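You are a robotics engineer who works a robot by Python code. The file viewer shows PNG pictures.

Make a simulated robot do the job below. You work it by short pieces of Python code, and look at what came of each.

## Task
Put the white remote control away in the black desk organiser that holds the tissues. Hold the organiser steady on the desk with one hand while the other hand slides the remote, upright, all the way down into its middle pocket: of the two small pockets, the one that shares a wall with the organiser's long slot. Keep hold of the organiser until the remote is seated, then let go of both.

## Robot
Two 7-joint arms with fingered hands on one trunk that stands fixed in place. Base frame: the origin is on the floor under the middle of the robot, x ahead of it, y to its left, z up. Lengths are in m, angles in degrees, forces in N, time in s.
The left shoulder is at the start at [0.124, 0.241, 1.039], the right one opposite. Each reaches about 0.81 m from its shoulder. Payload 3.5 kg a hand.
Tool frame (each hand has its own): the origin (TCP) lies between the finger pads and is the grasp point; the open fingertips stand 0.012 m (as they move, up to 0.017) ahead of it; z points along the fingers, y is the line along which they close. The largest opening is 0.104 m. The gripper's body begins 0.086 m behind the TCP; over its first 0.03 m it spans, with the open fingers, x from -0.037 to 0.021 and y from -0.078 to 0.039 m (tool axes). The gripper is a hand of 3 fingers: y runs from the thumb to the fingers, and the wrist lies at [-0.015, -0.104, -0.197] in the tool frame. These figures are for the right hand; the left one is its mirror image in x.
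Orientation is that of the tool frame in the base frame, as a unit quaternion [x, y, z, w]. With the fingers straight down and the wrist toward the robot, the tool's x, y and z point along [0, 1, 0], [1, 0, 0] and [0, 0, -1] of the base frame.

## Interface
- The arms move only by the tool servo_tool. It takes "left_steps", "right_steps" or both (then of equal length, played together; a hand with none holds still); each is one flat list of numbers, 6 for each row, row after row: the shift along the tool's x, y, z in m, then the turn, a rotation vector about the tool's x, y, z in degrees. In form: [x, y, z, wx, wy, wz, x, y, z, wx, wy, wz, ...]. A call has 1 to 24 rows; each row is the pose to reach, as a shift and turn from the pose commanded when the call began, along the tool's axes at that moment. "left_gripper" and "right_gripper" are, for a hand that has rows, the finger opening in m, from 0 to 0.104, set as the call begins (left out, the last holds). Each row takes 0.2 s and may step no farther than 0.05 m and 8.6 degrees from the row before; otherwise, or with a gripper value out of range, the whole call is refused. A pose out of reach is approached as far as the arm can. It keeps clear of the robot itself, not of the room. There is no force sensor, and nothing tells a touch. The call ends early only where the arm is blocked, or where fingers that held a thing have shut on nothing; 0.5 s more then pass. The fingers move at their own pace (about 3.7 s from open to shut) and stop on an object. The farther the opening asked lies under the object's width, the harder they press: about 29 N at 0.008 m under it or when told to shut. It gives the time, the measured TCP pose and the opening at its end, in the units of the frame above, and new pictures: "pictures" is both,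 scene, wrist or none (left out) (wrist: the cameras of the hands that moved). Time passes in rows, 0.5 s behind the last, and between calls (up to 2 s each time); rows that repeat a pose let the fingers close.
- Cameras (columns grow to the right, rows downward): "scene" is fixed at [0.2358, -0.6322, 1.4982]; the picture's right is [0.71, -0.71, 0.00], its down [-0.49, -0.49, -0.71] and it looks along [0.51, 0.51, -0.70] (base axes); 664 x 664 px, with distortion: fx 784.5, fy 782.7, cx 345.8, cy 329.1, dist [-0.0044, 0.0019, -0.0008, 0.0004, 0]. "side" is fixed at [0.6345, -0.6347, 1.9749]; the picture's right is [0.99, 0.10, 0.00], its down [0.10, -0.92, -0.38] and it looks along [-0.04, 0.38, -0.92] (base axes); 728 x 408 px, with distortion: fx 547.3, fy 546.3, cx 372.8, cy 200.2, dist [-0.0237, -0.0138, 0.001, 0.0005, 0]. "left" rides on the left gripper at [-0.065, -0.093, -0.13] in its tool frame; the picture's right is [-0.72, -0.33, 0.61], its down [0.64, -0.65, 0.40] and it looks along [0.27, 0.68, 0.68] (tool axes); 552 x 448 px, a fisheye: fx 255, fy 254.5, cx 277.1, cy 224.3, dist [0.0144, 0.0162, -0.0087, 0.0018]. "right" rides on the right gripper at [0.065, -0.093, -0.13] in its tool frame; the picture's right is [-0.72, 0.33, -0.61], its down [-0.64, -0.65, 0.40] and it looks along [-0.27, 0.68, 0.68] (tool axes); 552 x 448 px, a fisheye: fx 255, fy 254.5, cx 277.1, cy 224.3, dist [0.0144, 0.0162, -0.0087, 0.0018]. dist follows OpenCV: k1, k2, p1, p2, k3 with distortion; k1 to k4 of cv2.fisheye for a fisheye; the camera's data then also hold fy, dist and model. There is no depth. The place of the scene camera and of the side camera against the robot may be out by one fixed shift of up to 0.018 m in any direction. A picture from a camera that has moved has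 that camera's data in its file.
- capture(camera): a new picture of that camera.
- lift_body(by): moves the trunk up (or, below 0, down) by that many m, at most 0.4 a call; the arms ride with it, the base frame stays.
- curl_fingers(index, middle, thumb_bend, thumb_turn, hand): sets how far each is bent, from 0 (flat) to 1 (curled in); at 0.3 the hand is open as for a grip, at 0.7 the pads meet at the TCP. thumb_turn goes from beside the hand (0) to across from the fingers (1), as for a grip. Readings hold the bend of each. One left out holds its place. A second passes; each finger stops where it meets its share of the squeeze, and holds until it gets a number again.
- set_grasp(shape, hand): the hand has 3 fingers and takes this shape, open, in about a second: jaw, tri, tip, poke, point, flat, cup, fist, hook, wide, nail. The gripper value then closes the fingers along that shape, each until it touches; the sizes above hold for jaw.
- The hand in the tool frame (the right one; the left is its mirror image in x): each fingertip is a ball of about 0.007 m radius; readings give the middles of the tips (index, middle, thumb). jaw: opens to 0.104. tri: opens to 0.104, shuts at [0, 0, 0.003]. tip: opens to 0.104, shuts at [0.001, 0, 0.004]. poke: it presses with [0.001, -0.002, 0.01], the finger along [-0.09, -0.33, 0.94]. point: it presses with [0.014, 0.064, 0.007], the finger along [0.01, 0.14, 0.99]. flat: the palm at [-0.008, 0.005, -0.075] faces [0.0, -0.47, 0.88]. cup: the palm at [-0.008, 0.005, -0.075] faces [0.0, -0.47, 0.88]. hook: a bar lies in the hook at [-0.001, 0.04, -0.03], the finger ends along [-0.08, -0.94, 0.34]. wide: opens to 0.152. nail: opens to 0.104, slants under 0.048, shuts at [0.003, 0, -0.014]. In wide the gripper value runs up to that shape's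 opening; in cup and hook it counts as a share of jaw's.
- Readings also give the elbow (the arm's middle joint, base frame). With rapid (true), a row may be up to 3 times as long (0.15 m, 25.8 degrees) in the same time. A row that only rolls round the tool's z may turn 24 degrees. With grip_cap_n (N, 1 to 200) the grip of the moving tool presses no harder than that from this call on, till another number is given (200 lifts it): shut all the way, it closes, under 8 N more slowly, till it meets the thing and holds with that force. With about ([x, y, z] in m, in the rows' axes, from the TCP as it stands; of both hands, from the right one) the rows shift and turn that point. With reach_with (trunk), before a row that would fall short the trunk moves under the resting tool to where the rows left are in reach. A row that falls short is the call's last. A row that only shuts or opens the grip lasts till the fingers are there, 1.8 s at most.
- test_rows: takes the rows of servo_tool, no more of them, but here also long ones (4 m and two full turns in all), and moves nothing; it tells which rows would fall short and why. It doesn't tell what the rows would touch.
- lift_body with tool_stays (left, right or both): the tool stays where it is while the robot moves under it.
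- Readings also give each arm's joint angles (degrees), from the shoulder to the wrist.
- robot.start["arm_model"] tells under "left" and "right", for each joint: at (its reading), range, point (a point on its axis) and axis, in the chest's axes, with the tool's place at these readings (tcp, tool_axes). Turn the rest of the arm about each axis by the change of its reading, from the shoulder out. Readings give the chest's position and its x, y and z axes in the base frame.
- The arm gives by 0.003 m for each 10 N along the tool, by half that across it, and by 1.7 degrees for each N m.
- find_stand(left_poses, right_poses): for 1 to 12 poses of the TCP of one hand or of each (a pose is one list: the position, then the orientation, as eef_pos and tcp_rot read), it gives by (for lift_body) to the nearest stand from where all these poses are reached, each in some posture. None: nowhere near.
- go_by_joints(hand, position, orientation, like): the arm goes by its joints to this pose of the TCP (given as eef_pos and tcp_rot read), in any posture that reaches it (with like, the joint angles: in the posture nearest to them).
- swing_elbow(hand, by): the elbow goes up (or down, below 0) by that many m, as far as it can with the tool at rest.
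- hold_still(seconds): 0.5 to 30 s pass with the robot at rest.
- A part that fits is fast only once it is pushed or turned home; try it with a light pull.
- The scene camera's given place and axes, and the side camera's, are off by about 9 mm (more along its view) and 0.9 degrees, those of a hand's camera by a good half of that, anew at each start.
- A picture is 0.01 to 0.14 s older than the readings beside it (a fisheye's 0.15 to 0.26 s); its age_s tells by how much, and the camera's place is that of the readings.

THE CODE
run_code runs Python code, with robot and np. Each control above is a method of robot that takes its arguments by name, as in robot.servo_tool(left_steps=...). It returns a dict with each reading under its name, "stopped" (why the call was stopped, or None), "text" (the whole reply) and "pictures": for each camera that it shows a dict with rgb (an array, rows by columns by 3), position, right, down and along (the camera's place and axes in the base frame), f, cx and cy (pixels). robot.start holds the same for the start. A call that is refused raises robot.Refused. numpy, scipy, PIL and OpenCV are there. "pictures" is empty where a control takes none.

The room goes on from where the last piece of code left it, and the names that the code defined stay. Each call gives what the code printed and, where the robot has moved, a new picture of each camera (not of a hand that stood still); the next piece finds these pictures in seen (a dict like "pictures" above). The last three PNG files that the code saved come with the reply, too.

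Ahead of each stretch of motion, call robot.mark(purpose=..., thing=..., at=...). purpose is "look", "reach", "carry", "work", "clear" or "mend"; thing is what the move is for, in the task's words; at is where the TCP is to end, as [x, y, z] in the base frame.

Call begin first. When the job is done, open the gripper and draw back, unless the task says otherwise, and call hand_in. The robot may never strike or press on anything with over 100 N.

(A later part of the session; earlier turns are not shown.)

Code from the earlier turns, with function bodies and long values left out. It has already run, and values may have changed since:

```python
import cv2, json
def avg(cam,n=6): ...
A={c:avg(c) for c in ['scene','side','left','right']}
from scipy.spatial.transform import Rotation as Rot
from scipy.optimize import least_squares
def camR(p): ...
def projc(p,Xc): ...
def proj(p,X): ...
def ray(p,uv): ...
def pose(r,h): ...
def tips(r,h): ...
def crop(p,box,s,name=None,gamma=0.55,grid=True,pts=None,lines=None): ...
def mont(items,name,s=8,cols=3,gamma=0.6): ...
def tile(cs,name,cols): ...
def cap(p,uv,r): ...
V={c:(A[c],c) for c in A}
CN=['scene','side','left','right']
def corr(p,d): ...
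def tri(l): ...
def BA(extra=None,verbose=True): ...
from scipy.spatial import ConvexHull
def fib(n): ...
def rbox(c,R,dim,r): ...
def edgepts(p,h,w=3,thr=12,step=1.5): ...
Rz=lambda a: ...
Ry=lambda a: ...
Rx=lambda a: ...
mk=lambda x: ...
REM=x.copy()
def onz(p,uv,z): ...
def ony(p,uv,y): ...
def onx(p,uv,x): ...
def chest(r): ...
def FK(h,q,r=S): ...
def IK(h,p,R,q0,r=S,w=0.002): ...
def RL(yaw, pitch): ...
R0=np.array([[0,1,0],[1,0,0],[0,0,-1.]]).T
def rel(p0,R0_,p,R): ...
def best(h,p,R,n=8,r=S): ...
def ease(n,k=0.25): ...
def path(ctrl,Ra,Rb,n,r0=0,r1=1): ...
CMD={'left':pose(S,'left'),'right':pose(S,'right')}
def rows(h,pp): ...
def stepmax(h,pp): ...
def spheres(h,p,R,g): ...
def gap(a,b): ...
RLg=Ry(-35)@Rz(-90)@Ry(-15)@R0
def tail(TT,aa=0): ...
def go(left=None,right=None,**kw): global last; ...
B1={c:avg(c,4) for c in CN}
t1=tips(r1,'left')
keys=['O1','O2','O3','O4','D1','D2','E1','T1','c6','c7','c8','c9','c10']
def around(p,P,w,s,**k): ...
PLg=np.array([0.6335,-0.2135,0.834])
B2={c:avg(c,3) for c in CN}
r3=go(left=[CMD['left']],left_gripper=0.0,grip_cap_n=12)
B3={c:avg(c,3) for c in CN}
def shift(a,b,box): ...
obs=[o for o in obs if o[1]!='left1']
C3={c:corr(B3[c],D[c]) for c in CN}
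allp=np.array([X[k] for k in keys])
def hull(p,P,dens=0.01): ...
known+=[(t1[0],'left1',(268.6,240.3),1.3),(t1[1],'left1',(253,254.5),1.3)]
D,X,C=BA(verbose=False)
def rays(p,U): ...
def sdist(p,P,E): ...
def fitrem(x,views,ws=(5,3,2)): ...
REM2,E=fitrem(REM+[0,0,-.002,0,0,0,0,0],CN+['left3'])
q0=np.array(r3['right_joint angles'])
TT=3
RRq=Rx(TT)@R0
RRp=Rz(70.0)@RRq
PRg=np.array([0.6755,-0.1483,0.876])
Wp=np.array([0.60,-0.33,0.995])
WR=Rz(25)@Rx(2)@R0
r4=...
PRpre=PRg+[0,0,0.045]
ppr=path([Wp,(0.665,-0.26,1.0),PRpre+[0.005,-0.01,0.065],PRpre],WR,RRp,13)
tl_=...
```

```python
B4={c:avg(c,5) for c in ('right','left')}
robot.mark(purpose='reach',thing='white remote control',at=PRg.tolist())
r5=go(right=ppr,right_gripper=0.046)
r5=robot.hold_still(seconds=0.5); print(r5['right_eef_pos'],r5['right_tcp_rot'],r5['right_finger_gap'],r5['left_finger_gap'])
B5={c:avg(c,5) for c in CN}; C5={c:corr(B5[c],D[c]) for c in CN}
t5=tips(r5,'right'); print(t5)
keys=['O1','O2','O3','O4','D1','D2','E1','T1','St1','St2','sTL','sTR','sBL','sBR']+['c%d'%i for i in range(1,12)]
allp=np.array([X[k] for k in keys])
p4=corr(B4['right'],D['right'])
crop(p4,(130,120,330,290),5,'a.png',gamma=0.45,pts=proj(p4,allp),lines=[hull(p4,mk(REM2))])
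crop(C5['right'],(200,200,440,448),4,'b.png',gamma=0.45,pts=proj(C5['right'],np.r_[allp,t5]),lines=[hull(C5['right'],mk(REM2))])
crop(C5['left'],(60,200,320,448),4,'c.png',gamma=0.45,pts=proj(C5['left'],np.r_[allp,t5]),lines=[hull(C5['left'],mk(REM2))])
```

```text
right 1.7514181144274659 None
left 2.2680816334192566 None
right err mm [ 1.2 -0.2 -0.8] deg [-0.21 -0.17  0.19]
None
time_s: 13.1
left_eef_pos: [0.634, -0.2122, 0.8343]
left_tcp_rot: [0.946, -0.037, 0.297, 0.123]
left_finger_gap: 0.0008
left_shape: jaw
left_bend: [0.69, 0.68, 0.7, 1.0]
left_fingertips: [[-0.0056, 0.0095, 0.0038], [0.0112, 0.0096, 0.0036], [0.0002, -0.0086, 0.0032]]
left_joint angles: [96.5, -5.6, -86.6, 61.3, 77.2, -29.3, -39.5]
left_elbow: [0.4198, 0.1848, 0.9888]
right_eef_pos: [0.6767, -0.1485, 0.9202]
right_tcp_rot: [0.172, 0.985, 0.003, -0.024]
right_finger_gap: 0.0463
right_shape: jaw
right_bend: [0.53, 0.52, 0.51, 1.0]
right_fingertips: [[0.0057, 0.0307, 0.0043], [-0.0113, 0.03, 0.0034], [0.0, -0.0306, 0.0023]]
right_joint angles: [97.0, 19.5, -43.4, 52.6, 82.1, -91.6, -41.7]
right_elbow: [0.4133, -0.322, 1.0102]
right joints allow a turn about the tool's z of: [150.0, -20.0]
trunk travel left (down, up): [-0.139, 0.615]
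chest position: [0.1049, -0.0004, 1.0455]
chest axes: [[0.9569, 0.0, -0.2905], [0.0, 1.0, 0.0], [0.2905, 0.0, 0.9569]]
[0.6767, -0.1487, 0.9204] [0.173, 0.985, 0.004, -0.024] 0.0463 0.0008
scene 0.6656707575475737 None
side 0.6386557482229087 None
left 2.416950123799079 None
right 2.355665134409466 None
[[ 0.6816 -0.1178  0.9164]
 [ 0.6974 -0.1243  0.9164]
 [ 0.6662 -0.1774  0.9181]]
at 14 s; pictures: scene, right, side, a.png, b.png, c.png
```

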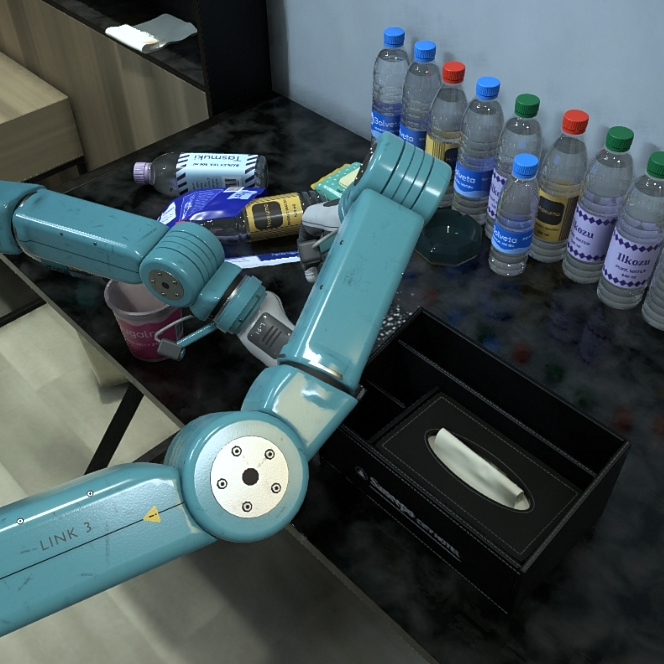

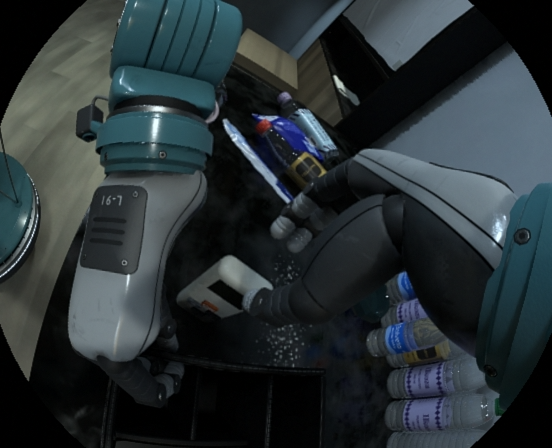

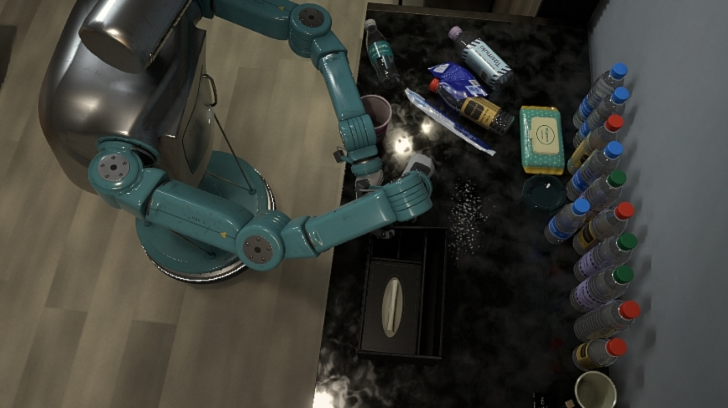

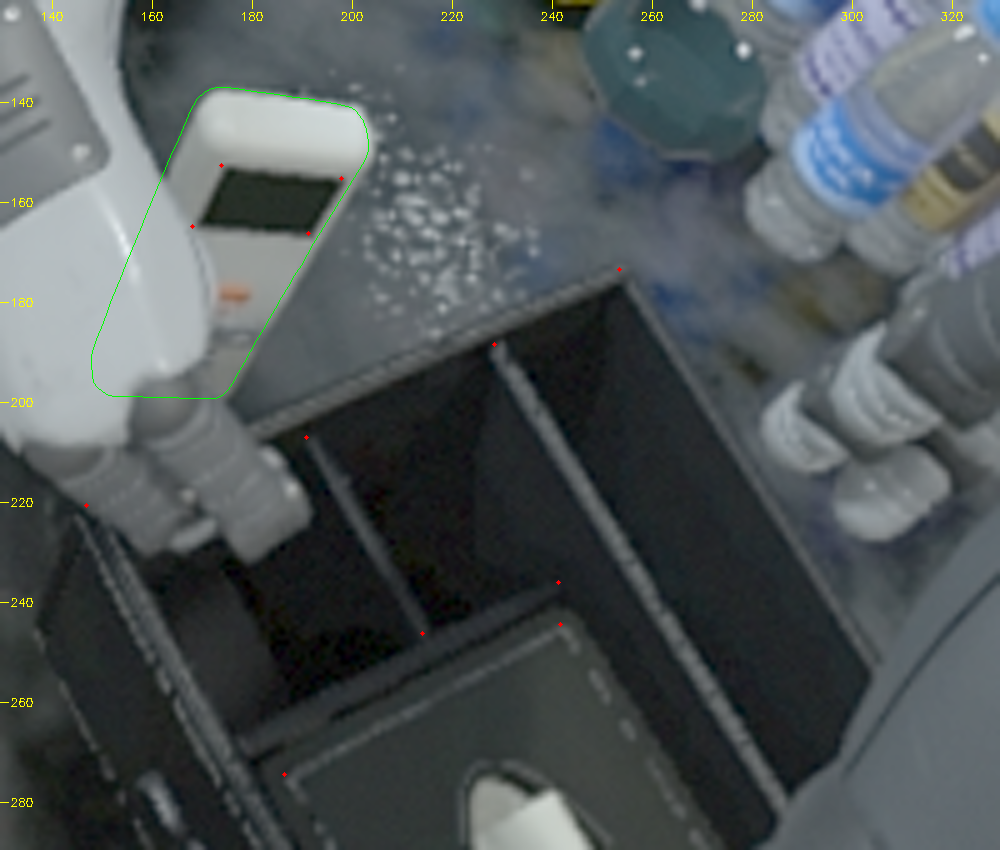

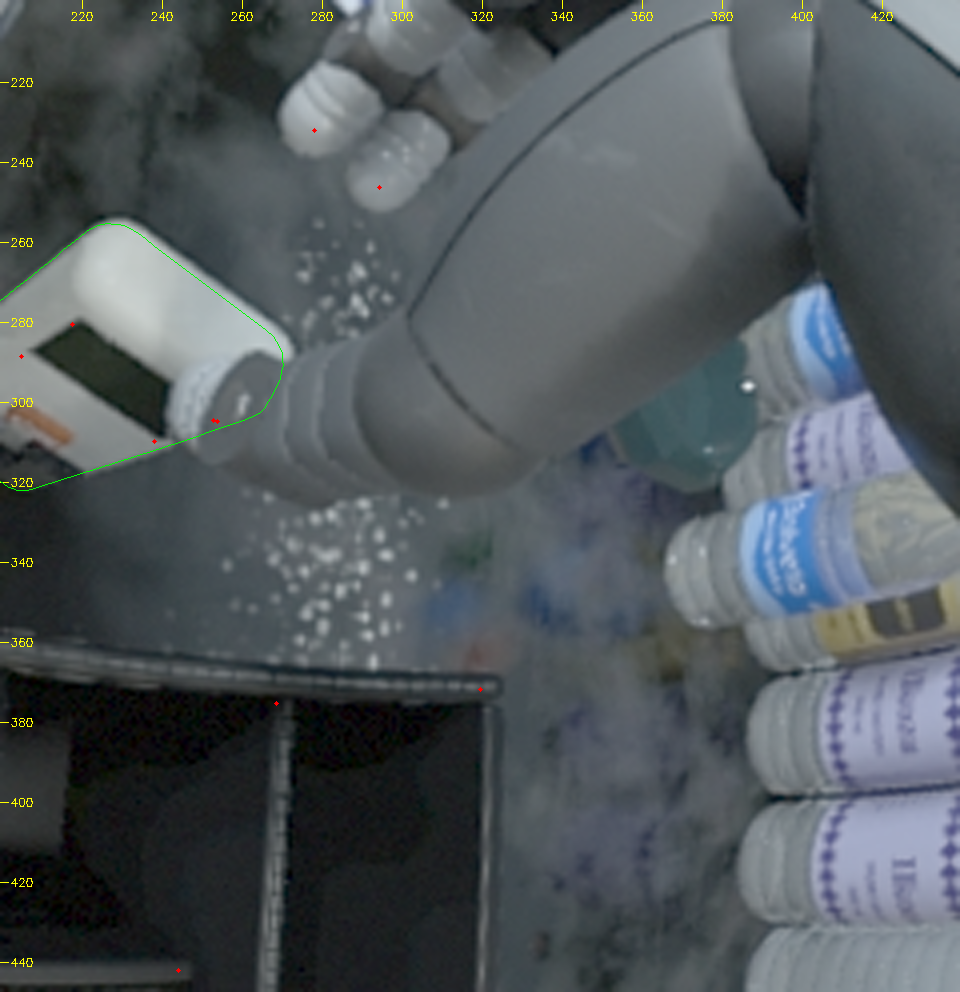

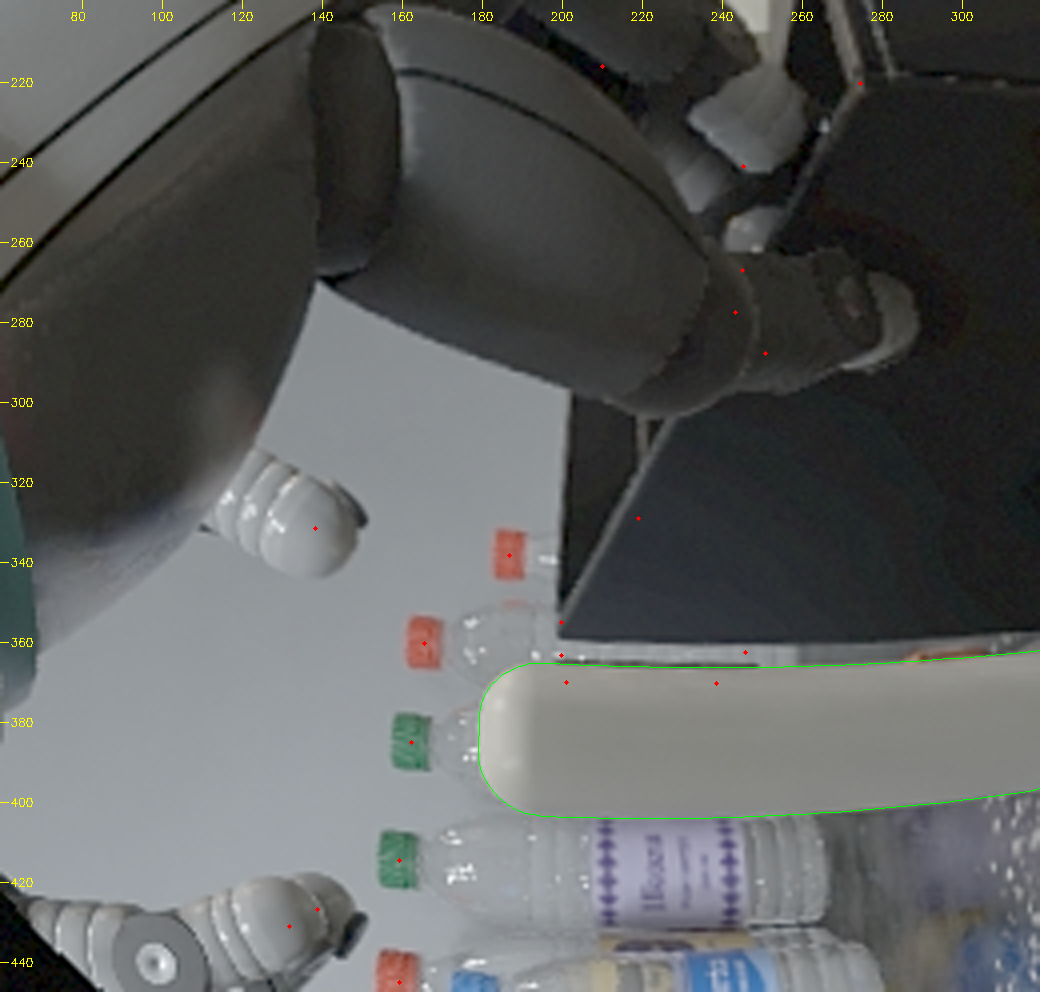

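```python
PRg=np.array([0.6755,-0.1478,0.8755])
robot.mark(purpose='reach',thing='white remote control',at=PRg.tolist())
r6=go(right=path([CMD['right'][0],PRg],RRp,RRp,5),right_gripper=0.038)
assert r6['stopped'] is None
r7=go(right=[CMD['right']],right_gripper=0.0,grip_cap_n=14)
B7={c:avg(c,5) for c in ('right','left')}; C7={c:corr(B7[c],D[c]) for c in B7}
t7=tips(r7,'right'); print(t7)
crop(C7['right'],(160,200,360,360),5,'b.png',gamma=0.45,pts=proj(C7['right'],np.r_[allp,t7]),lines=[hull(C7['right'],mk(REM2))])
crop(C7['left'],(140,300,420,448),4,'c.png',gamma=0.45,pts=proj(C7['left'],np.r_[allp,t7]),lines=[hull(C7['left'],mk(REM2))])
```

```text
right err mm [0.6 0.9 0.1] deg [-0.21 -0.17  0.08]
None
time_s: 14.9
left_eef_pos: [0.634, -0.2122, 0.8343]
left_tcp_rot: [0.946, -0.037, 0.297, 0.123]
left_finger_gap: 0.0008
left_shape: jaw
left_bend: [0.69, 0.68, 0.7, 1.0]
left_fingertips: [[-0.0056, 0.0095, 0.0038], [0.0112, 0.0096, 0.0036], [0.0002, -0.0086, 0.0032]]
left_joint angles: [96.5, -5.6, -86.6, 61.3, 77.2, -29.3, -39.5]
left_elbow: [0.4198, 0.1848, 0.9888]
right_eef_pos: [0.6761, -0.1469, 0.8756]
right_tcp_rot: [0.173, 0.985, 0.003, -0.024]
right_finger_gap: 0.0368
right_shape: jaw
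right_bend: [0.55, 0.56, 0.56, 1.0]
right_fingertips: [[0.0059, 0.0269, 0.0039], [-0.0111, 0.0267, 0.0036], [0.0, -0.0269, 0.0036]]
right_joint angles: [91.4, 20.4, -43.4, 55.1, 80.8, -88.1, -43.0]
right_elbow: [0.4068, -0.3264, 0.9865]
right joints allow a turn about the tool's z of: [160.0, -20.0]
trunk travel left (down, up): [-0.139, 0.615]
chest position: [0.1049, -0.0004, 1.0455]
chest axes: [[0.9569, 0.0, -0.2905], [0.0, 1.0, 0.0], [0.2905, 0.0, 0.9569]]
right err mm [0.7 0.9 0.2] deg [-0.21 -0.17  0.08]
None
time_s: 16.5
left_eef_pos: [0.634, -0.2122, 0.8343]
left_tcp_rot: [0.946, -0.037, 0.297, 0.123]
left_finger_gap: 0.0008
left_shape: jaw
left_bend: [0.69, 0.68, 0.7, 1.0]
left_fingertips: [[-0.0056, 0.0095, 0.0038], [0.0112, 0.0096, 0.0036], [0.0002, -0.0086, 0.0032]]
left_joint angles: [96.6, -5.6, -86.6, 61.3, 77.2, -29.3, -39.5]
left_elbow: [0.4198, 0.1848, 0.9888]
right_eef_pos: [0.6762, -0.1469, 0.8757]
right_tcp_rot: [0.173, 0.985, 0.003, -0.024]
right_finger_gap: 0.0181
right_shape: jaw
right_bend: [0.65, 0.64, 0.63, 1.0]
right_fingertips: [[0.0064, 0.014, 0.0043], [-0.011, 0.0151, 0.0029], [-0.0004, -0.0155, 0.0039]]
right_joint angles: [91.4, 20.4, -43.4, 55.1, 80.8, -88.1, -43.0]
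right_elbow: [0.4068, -0.3264, 0.9865]
right joints allow a turn about the tool's z of: [160.0, -20.0]
trunk travel left (down, up): [-0.139, 0.615]
chest position: [0.1049, -0.0004, 1.0455]
chest axes: [[0.9569, 0.0, -0.2905], [0.0, 1.0, 0.0], [0.2905, 0.0, 0.9569]]
right 0.8288034220152835 None
left 1.858702025273239 None
[[ 0.6748 -0.1315  0.8717]
 [ 0.6915 -0.1364  0.8722]
 [ 0.6711 -0.1616  0.8718]]
at 17 s; pictures: scene, right, side, b.png, c.png
```

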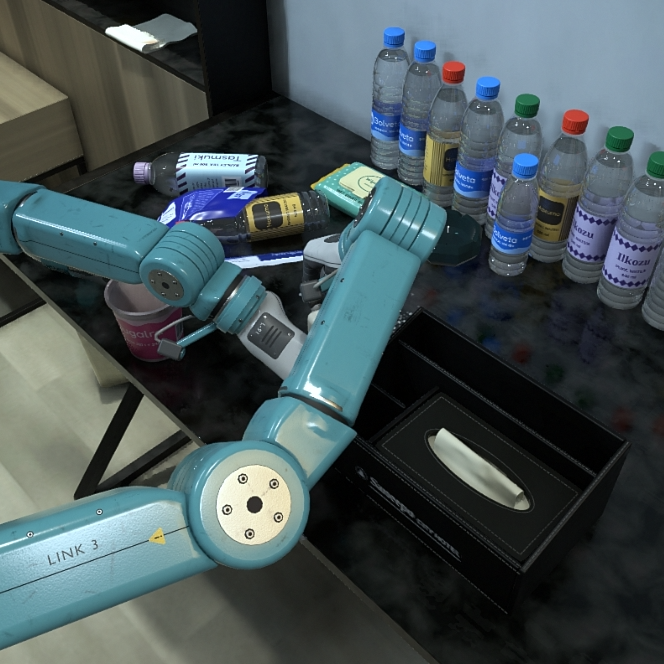

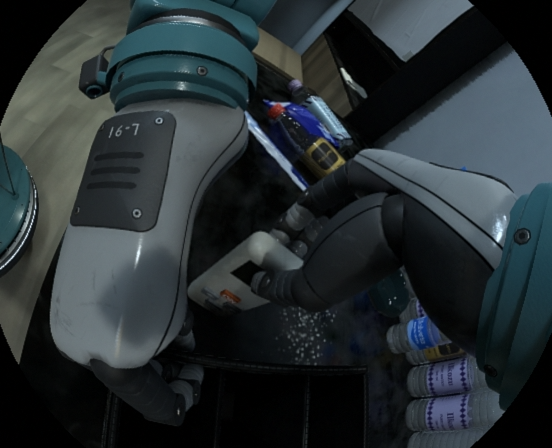

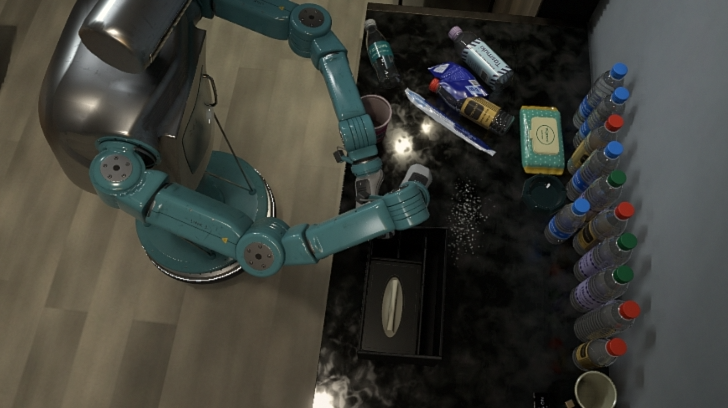

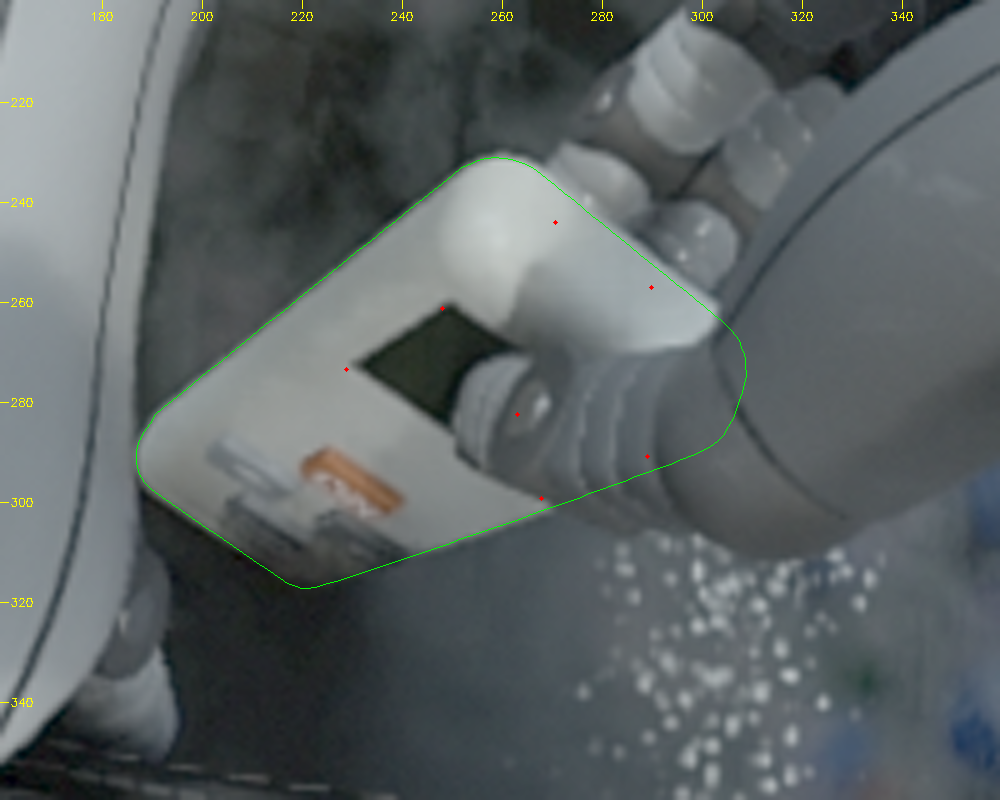

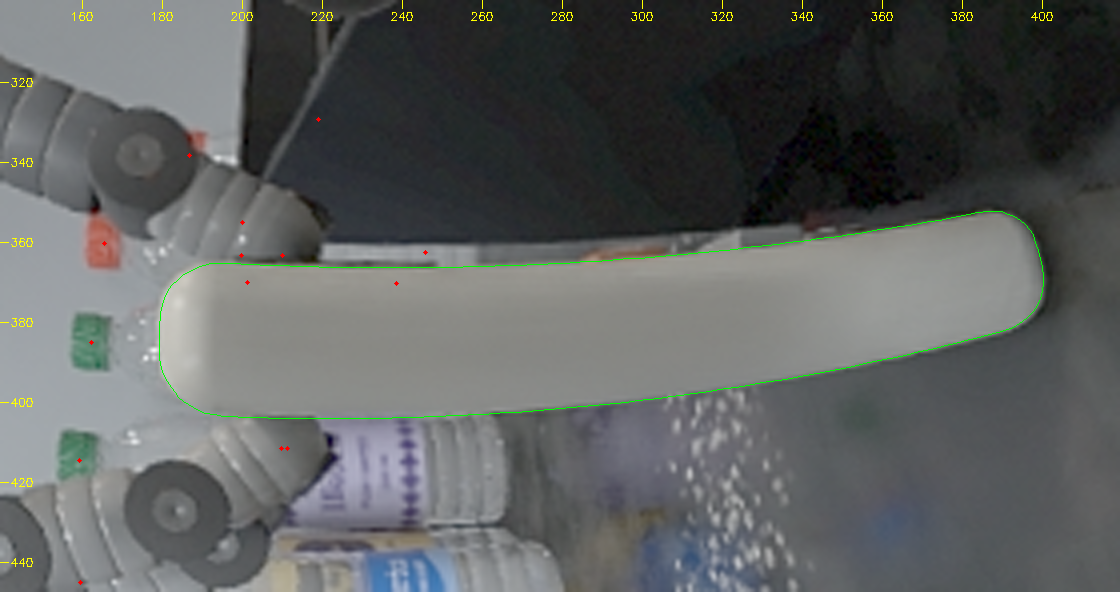

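```python
p7,R7=pose(r7,'right')
inh_p=R7.T@(REM2[:3]-p7); inh_R=R7.T@Rz(REM2[3]); print(inh_p,Rot.from_matrix(RRq@inh_R).as_euler('xyz',degrees=True),RRq@inh_p)
POC=np.array([0.688,-0.2495]); off=RRq@inh_p
PRo=np.r_[POC-off[:2],1.002]
p0=CMD['right'][0]
ppc=path([p0,p0+[0,0,.10],p0+[0.005,0.005,.19],PRo+[0,0.0,0.035],PRo],RRp,RRq,18,0.2,0.97)
print(stepmax('right',ppc))
def clear_org(P):
    top=0.8383+(np.clip(P[:,0],.596,.761)-0.5985)*0.262
    d=np.c_[np.maximum(0,P[:,1]+0.2118),np.maximum(0,P[:,2]-top)]; return np.linalg.norm(d,axis=1).min()
sl=spheres('left',PLg,RLg,.005); cl=[]
for p,R in ppc:
    G=np.array([[a,b,c] for a in(-.025,0,.025) for b in(-.013,.011) for c in np.linspace(-.069,.069,12)]); P=p+R@inh_p+G@(R@inh_R).T
    cl.append((clear_org(P),gap(sl,(P,np.zeros(len(P))))[0])); print(p.round(3),np.round(cl[-1],3))
t=robot.test_rows(right_steps=rows('right',ppc))['text']; print(t)
assert t.startswith('every') and np.min(cl)>0.011 and stepmax('right',ppc)[1]<8.5
robot.mark(purpose='carry',thing='white remote control',at=[float(PRo[0]),float(PRo[1]),0.88])
r8=go(right=ppc)
r8=robot.hold_still(seconds=0.5); print(r8['right_eef_pos'],r8['right_tcp_rot'],r8['right_finger_gap'],r8['left_finger_gap'])
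B8={c:avg(c,5) for c in CN}; C8={c:corr(B8[c],D[c]) for c in CN}
def held(r):
    p,R=pose(r,'right'); return rbox(p+R@inh_p,R@inh_R,REM2[4:7],REM2[7])
crop(C8['right'],(130,200,330,400),5,'a.png',gamma=0.45,pts=proj(C8['right'],allp[:10]),lines=[hull(C8['right'],held(r8))])
tile([crop(C8['scene'],(320,230,480,440),4,gamma=.5,pts=proj(C8['scene'],allp[:10]),lines=[hull(C8['scene'],held(r8))]),crop(C8['side'],(370,170,450,275),8,gamma=.5,pts=proj(C8['side'],allp[:10]),lines=[hull(C8['side'],held(r8))])],'b.png',2)
```

```text
[-0.0025 -0.0014  0.056 ] [  0.1354   0.2335 -90.419 ] [-0.0014  0.0004 -0.056 ]
(np.float64(0.016), np.float64(6.2))
[ 0.676 -0.148  0.878] [0.042 0.026]
[ 0.676 -0.148  0.887] [0.042 0.027]
[ 0.676 -0.148  0.899] [0.042 0.027]
[ 0.676 -0.148  0.914] [0.042 0.027]
[ 0.676 -0.148  0.931] [0.041 0.027]
[ 0.677 -0.15   0.947] [0.038 0.028]
[ 0.677 -0.151  0.963] [0.035 0.029]
[ 0.678 -0.155  0.979] [0.03 0.03]
[ 0.679 -0.16   0.994] [0.026 0.031]
[ 0.68  -0.167  1.009] [0.028 0.033]
[ 0.682 -0.178  1.021] [0.034 0.038]
[ 0.684 -0.193  1.028] [0.038 0.045]
[ 0.685 -0.209  1.03 ] [0.04 0.05]
[ 0.687 -0.224  1.028] [0.037 0.049]
[ 0.688 -0.238  1.021] [0.031 0.046]
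[ 0.689 -0.247  1.012] [0.022 0.043]
[ 0.689 -0.25   1.005] [0.015 0.04 ]
[ 0.689 -0.25   1.002] [0.012 0.039]
every row is in reach
right fingertips at the last pose, as now bent (base frame): [[0.703, -0.244, 0.998], [0.704, -0.261, 0.998], [0.673, -0.25, 0.999]]
right err mm [-5.9 63.  23. ] deg [ 0.32  0.12 26.5 ]
stopped in row 12 (right hand): the held thing left the tool; the commanded pose is now the measured one
time_s: 19.2
left_eef_pos: [0.6341, -0.2123, 0.8342]
left_tcp_rot: [0.946, -0.037, 0.297, 0.123]
left_finger_gap: 0.0008
left_shape: jaw
left_bend: [0.69, 0.68, 0.7, 1.0]
left_fingertips: [[-0.0056, 0.0095, 0.0038], [0.0111, 0.0103, 0.0032], [0.0002, -0.0086, 0.0032]]
left_joint angles: [96.5, -5.6, -86.6, 61.2, 77.3, -29.3, -39.6]
left_elbow: [0.4168, 0.1788, 0.9871]
right_eef_pos: [0.6835, -0.1869, 1.025]
right_tcp_rot: [0.526, 0.85, 0.015, -0.025]
right_finger_gap: 0.0
right_shape: jaw
right_bend: [0.69, 0.69, 0.7, 1.0]
right_fingertips: [[0.0053, 0.0074, 0.0046], [-0.0109, 0.0087, 0.004], [0.0004, -0.0086, 0.003]]
right_joint angles: [105.1, 26.5, -45.1, 68.6, 67.0, -92.6, 7.5]
right_elbow: [0.402, -0.3575, 1.0519]
right joints allow a turn about the tool's z of: [100.0, -40.0]
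trunk travel left (down, up): [-0.14, 0.614]
chest position: [0.1048, -0.0004, 1.0457]
chest axes: [[0.9569, 0.0, -0.2903], [0.0, 1.0, 0.0], [0.2903, 0.0, 0.9569]]
stopped in row 12 (right hand): the held thing left the tool; the commanded pose is now the measured one
[0.6835, -0.187, 1.025] [0.526, 0.85, 0.015, -0.025] 0.0 0.0008
scene 0.6677674238259632 None
side 0.6386106063243381 None
left 2.4423828823528453 None
right 2.0485347165709964 None
at 20 s; pictures: scene, right, side, a.png, b.png
```

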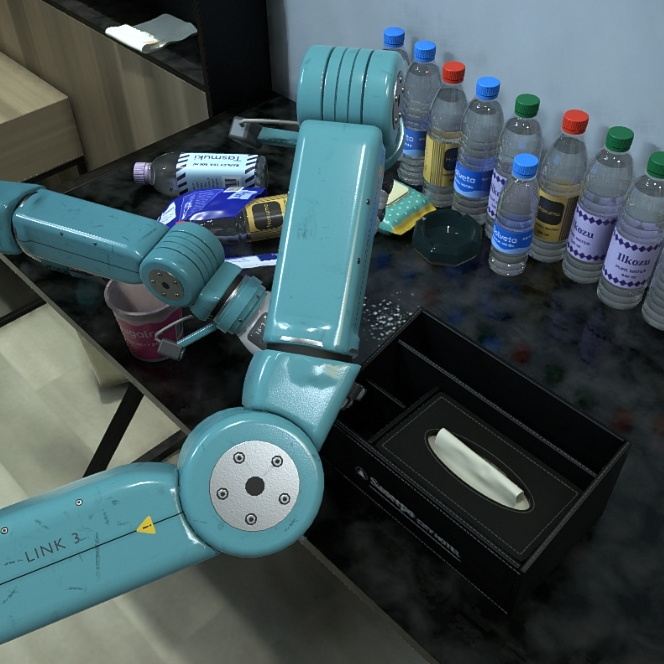

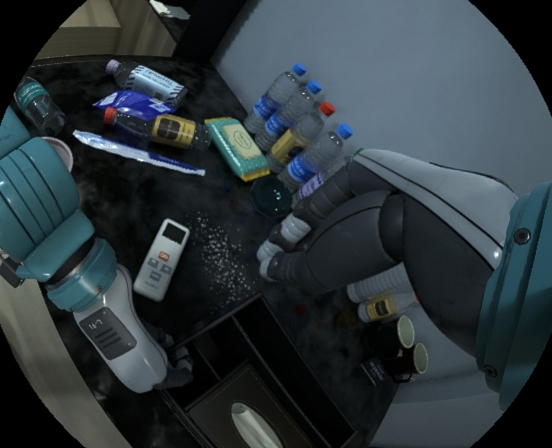

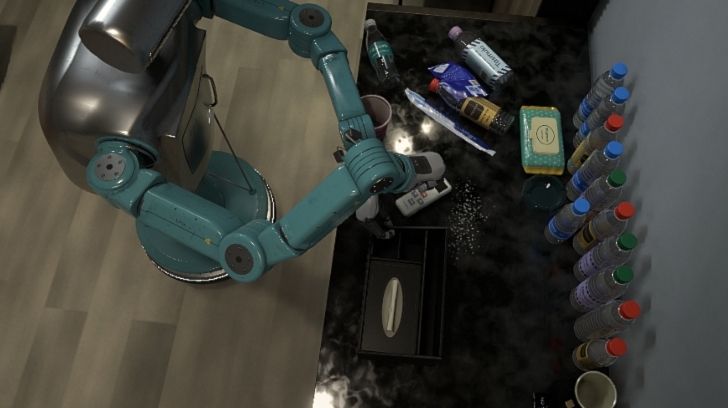

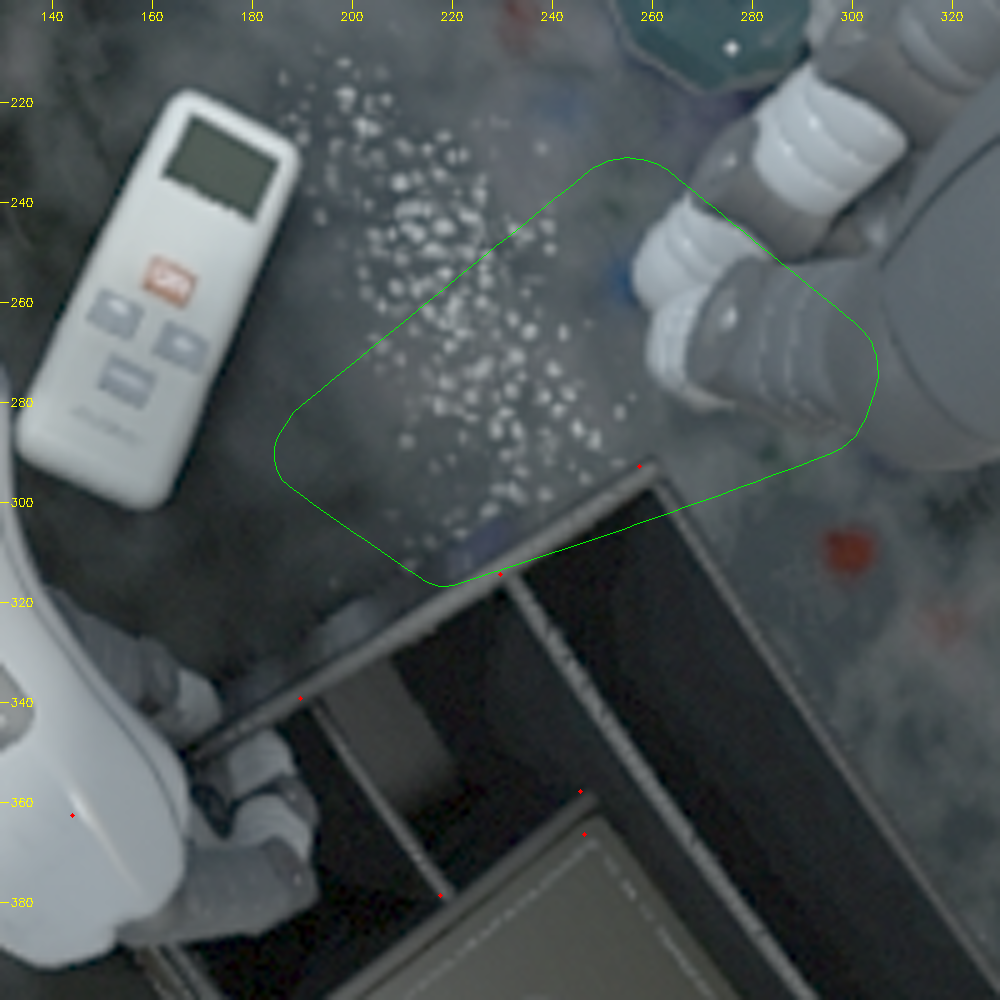

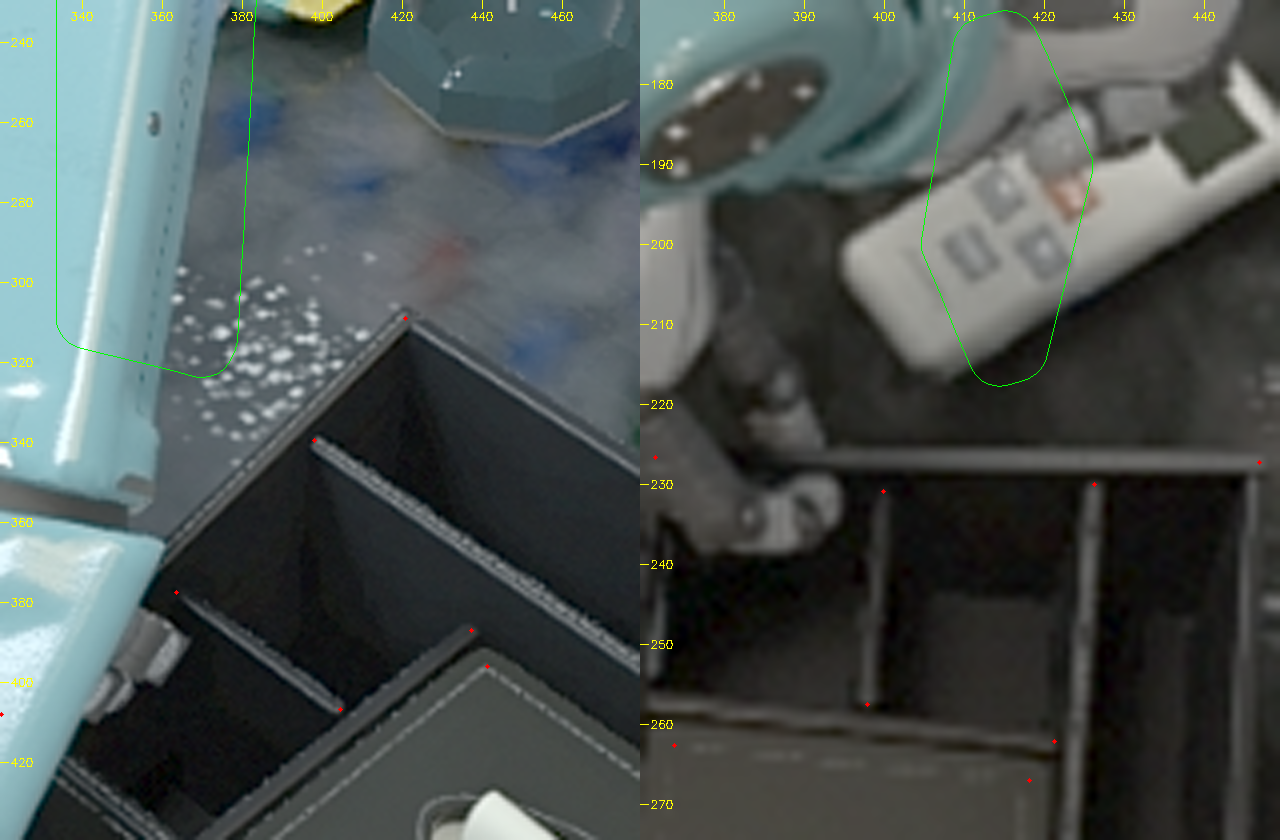

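```python
CMD['right']=pose(r8,'right')
DIM=REM2[4:7].copy(); RAD=REM2[7]
def Rflat(h):  # remote axes: x width, y toward its back, z toward its top
    z=np.array([np.cos(np.radians(h)),np.sin(np.radians(h)),0]); y=np.array([0,0,-1.]); return np.c_[np.cross(y,z),y,z]
a=onz(C8['right'],(178,223),0.765); b=onz(C8['right'],(147,295),0.765); print(a,b)
x=np.r_[(a+b)[:2]/2,0.7615,np.degrees(np.arctan2(*(a-b)[1::-1]))]
mf=lambda x:rbox(x[:3],Rflat(x[3]),DIM,RAD)
vs=['right','side','left']
for w in(6,4,3,2):
    E={c:edgepts(C8[c],hull(C8[c],mf(x)),w) for c in vs}
    s=least_squares(lambda x:np.concatenate([sdist(C8[c],mf(x),E[c]) for c in vs]),x,loss='cauchy',f_scale=0.6,x_scale=[.001]*3+[1],diff_step=1e-4); x=s.x
    print(x,np.sqrt(np.mean(s.fun**2)),[len(E[c]) for c in vs])
FL=x.copy()
tile([crop(C8['right'],(115,200,215,320),5,lines=[hull(C8['right'],mf(x))]),crop(C8['side'],(380,150,480,240),5,lines=[hull(C8['side'],mf(x))]),crop(C8['left'],(290,330,440,448),4,lines=[hull(C8['left'],mf(x))])],'a.png',3)
crop(C8['left'],(0,0,552,448),2,'b.png')
d=np.abs(B8['side']['rgb']-A['side']['rgb']*B8['side']['rgb'][:,660:].mean()/A['side']['rgb'][:,660:].mean()); crop(np.clip(d*3,0,255),(300,0,680,408),2,'c.png',gamma=1)
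for bx_ in((395,295,450,350),(590,420,645,480),(490,540,550,600)): print(shift(A['scene'],B8['scene'],bx_))
print('wrapper',[onz(C['side'],u,0.757).round(3) for u in((407,93),(450,127),(494,153))],'bottle',[onz(C['side'],u,0.785).round(3) for u in((435,86),(510,124))])
```

```text
[ 0.767  -0.0513  0.765 ] [ 0.6604 -0.1392  0.765 ]
[ 0.7136 -0.094   0.7602 38.0436] 0.8597261377215197 [141, 86, 129]
[ 0.7137 -0.094   0.7602 38.0373] 0.8348427082712888 [140, 88, 129]
[ 0.7137 -0.094   0.7602 38.0455] 0.7744583386760019 [140, 86, 128]
[ 0.7135 -0.0939  0.7604 37.9439] 0.5994817454395465 [131, 83, 122]
(array([0.25, 0.02], dtype=float32), 0.996)
(array([0.25, 0.2 ], dtype=float32), 0.987)
(array([0.14, 0.07], dtype=float32), 0.995)
wrapper [array([0.65 , 0.195, 0.757]), array([0.767, 0.104, 0.757]), array([0.88 , 0.041, 0.757])] bottle [array([0.72 , 0.205, 0.785]), array([0.913, 0.112, 0.785])]
at 20 s; pictures: a.png, b.png, c.png
```

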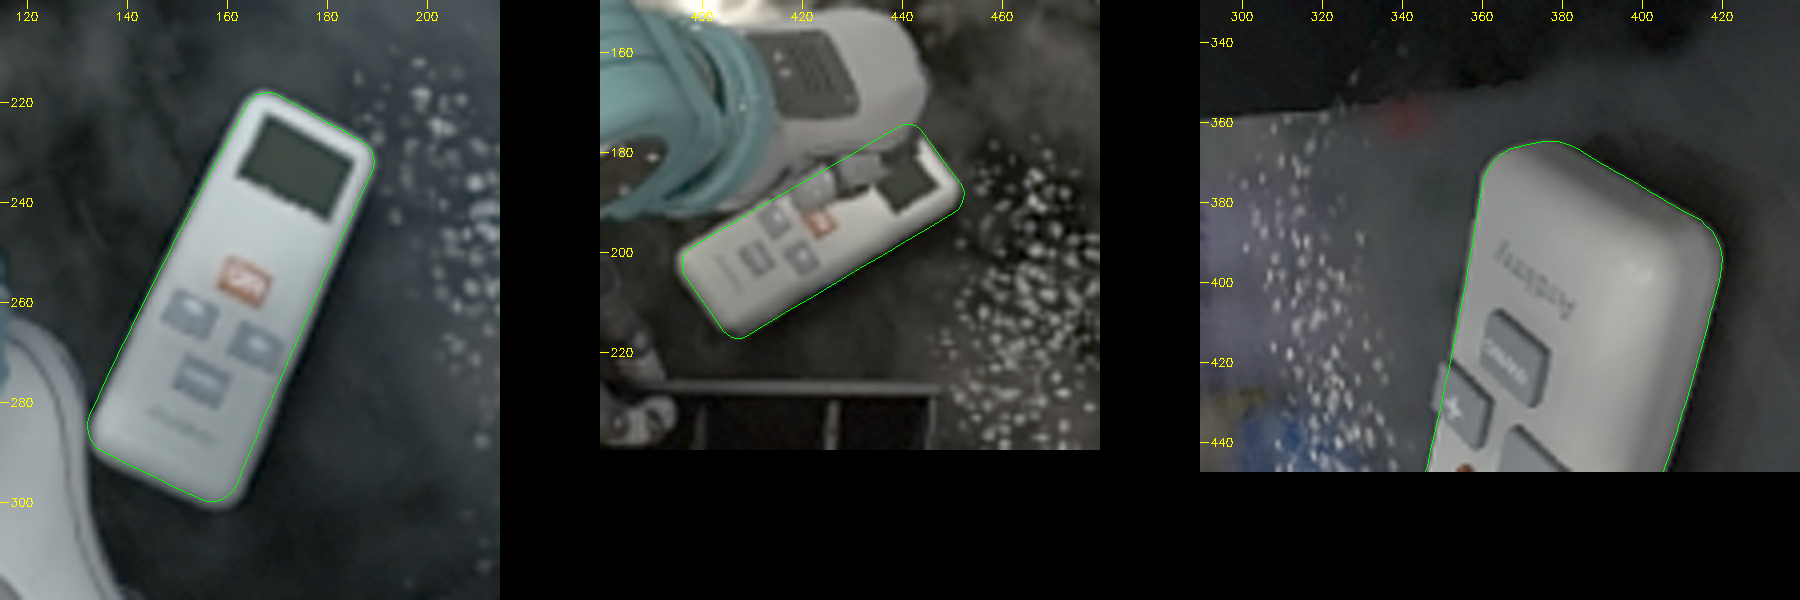

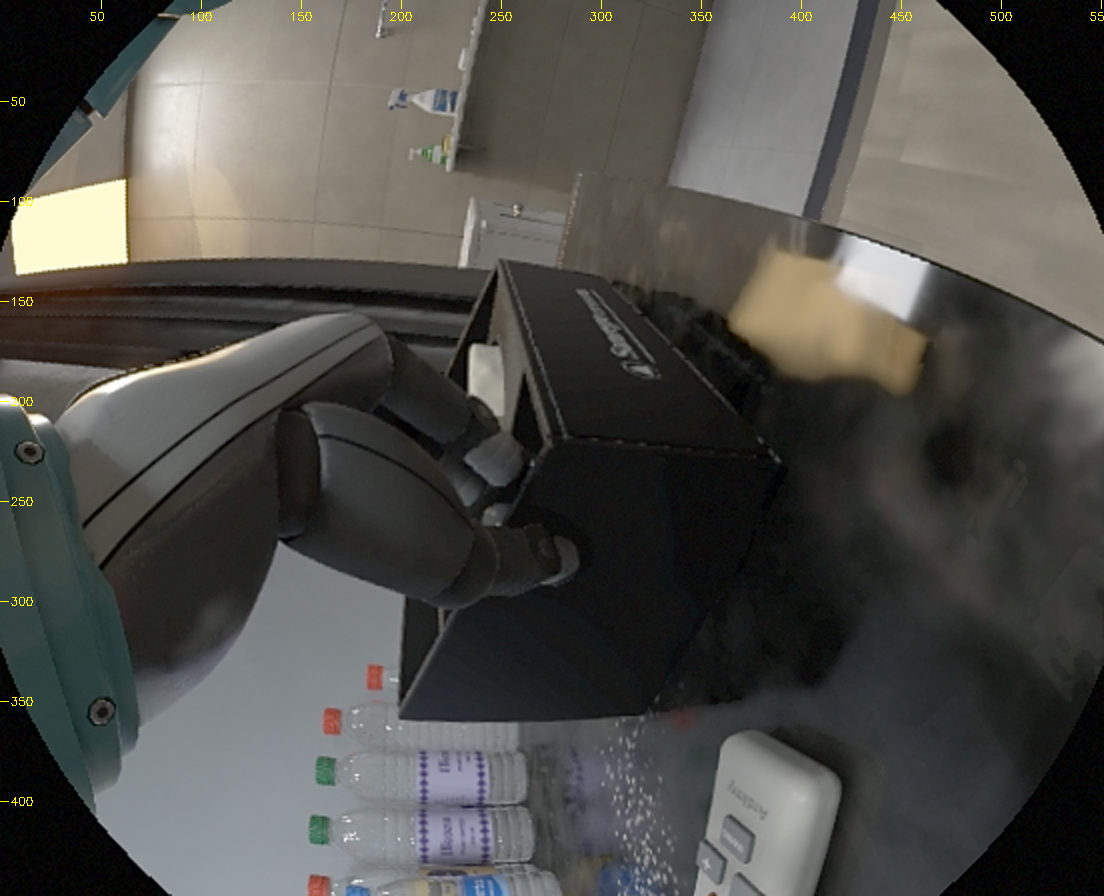

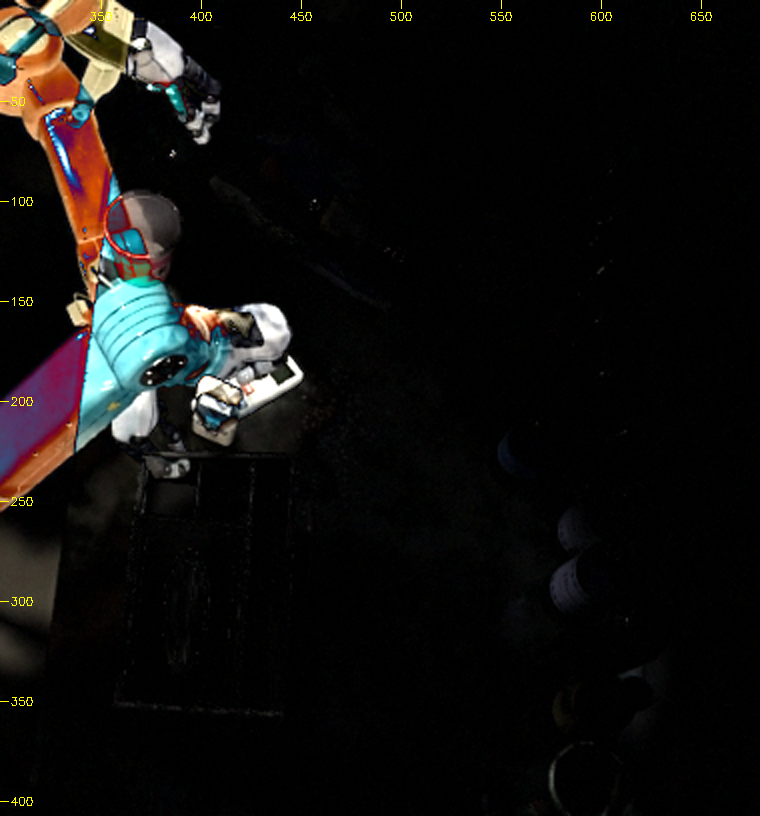

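```python
hd=FL[3]; ax=np.array([np.cos(np.radians(hd)),np.sin(np.radians(hd)),0])
PLp=np.r_[FL[:2],0.7645]-0.005*ax
print('right alone',best('right',PLp,Rz(hd+90)@R0,3,r8))
for b0 in(0,5,10):
    RLp=Rz(hd)@Ry(-b0)@Rz(-90)@R0
    print(b0,best('left',PLp,RLp,1,r8),best('left',PLp+[0,0,.05],RLp,1,r8))
    for h,PH in((0,(0.675,-0.13,0.875)),(20,(0.675,-0.13,0.875))):
        RLh=Rz(h)@Ry(-90-b0)@Rz(-90)@R0; PH=np.array(PH)
        print('  hand',h,best('left',PH,RLh,1,r8),best('right',PH+[0,0,.05],Rz(h)@R0,1,r8))
    L=[(PLg+[-0.005,0,0.04],RLg),(PLp+[0,0,.06],RLp),(PLp,RLp),(PLp+[0,0,.04],RLp),(PH,Ry(-90-b0)@Rz(-90)@R0)]
    print(robot.test_rows(left_steps=rows('left',L))['text'].split('\n')[0])
```

```text
right alone (np.float64(40.0), np.float64(-9.0), 0, [97.0, -2.0, -55.0, 11.0, 85.0, -86.0, -117.0], [0.42, -0.21, 1.01])
0 (np.float64(5.0), np.float64(-4.0), 0, [98.0, -19.0, -86.0, 11.0, 98.0, -47.0, -28.0], [0.4, 0.11, 1.0]) (np.float64(2.0), np.float64(-4.0), 0, [103.0, -19.0, -88.0, 12.0, 102.0, -52.0, -27.0], [0.4, 0.11, 1.02])
  hand 0 (np.float64(0.0), np.float64(-29.0), 0, [79.0, 6.0, -84.0, 85.0, -27.0, -41.0, -1.0], [0.39, 0.24, 0.9]) (np.float64(0.0), np.float64(-24.0), 0, [99.0, 25.0, -62.0, 86.0, 50.0, -91.0, 50.0], [0.41, -0.34, 1.01])
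  hand 20 (np.float64(0.0), np.float64(-16.0), 0, [82.0, -7.0, -90.0, 75.0, -26.0, -66.0, 4.0], [0.39, 0.17, 0.92]) (np.float64(0.0), np.float64(-29.0), 0, [94.0, 26.0, -53.0, 84.0, 56.0, -86.0, 26.0], [0.4, -0.35, 0.99])
left hand would fall short: row 2, 3, 4 (row 2: the arm is stretched; short by 0.006 m and 2.0 degrees; another posture of the arm reaches the last pose; with reach_with the robot looks for a place from which the rows are in reach)
5 (np.float64(1.0), np.float64(-3.0), 0, [98.0, -20.0, -87.0, 12.0, 93.0, -47.0, -26.0], [0.39, 0.11, 1.0]) (np.float64(0.0), np.float64(-8.0), 0, [104.0, -15.0, -90.0, 23.0, 94.0, -51.0, -18.0], [0.41, 0.13, 1.02])
  hand 0 (np.float64(0.0), np.float64(-28.0), 0, [79.0, 5.0, -87.0, 83.0, -37.0, -41.0, 6.0], [0.39, 0.24, 0.9]) (np.float64(0.0), np.float64(-24.0), 0, [99.0, 25.0, -62.0, 86.0, 50.0, -91.0, 50.0], [0.41, -0.34, 1.01])
  hand 20 (np.float64(0.0), np.float64(-15.0), 0, [80.0, -8.0, -90.0, 73.0, -33.0, -65.0, 4.0], [0.39, 0.17, 0.91]) (np.float64(0.0), np.float64(-29.0), 0, [94.0, 26.0, -53.0, 84.0, 56.0, -86.0, 26.0], [0.4, -0.35, 0.99])
every row is in reach
10 (np.float64(0.0), np.float64(-8.0), 0, [98.0, -15.0, -90.0, 27.0, 82.0, -45.0, -12.0], [0.41, 0.14, 1.0]) (np.float64(0.0), np.float64(-11.0), 0, [104.0, -12.0, -90.0, 33.0, 83.0, -50.0, -9.0], [0.41, 0.15, 1.02])
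  hand 0 (np.float64(0.0), np.float64(-28.0), 0, [76.0, 5.0, -86.0, 81.0, -47.0, -40.0, 9.0], [0.39, 0.24, 0.89]) (np.float64(0.0), np.float64(-24.0), 0, [99.0, 25.0, -62.0, 86.0, 50.0, -91.0, 50.0], [0.41, -0.34, 1.01])
  hand 20 (np.float64(0.0), np.float64(-15.0), 0, [78.0, -8.0, -90.0, 70.0, -41.0, -64.0, 4.0], [0.38, 0.17, 0.9]) (np.float64(0.0), np.float64(-29.0), 0, [94.0, 26.0, -53.0, 84.0, 56.0, -86.0, 26.0], [0.4, -0.35, 0.99])
every row is in reach
at 20 s; pictures: scene, side
```

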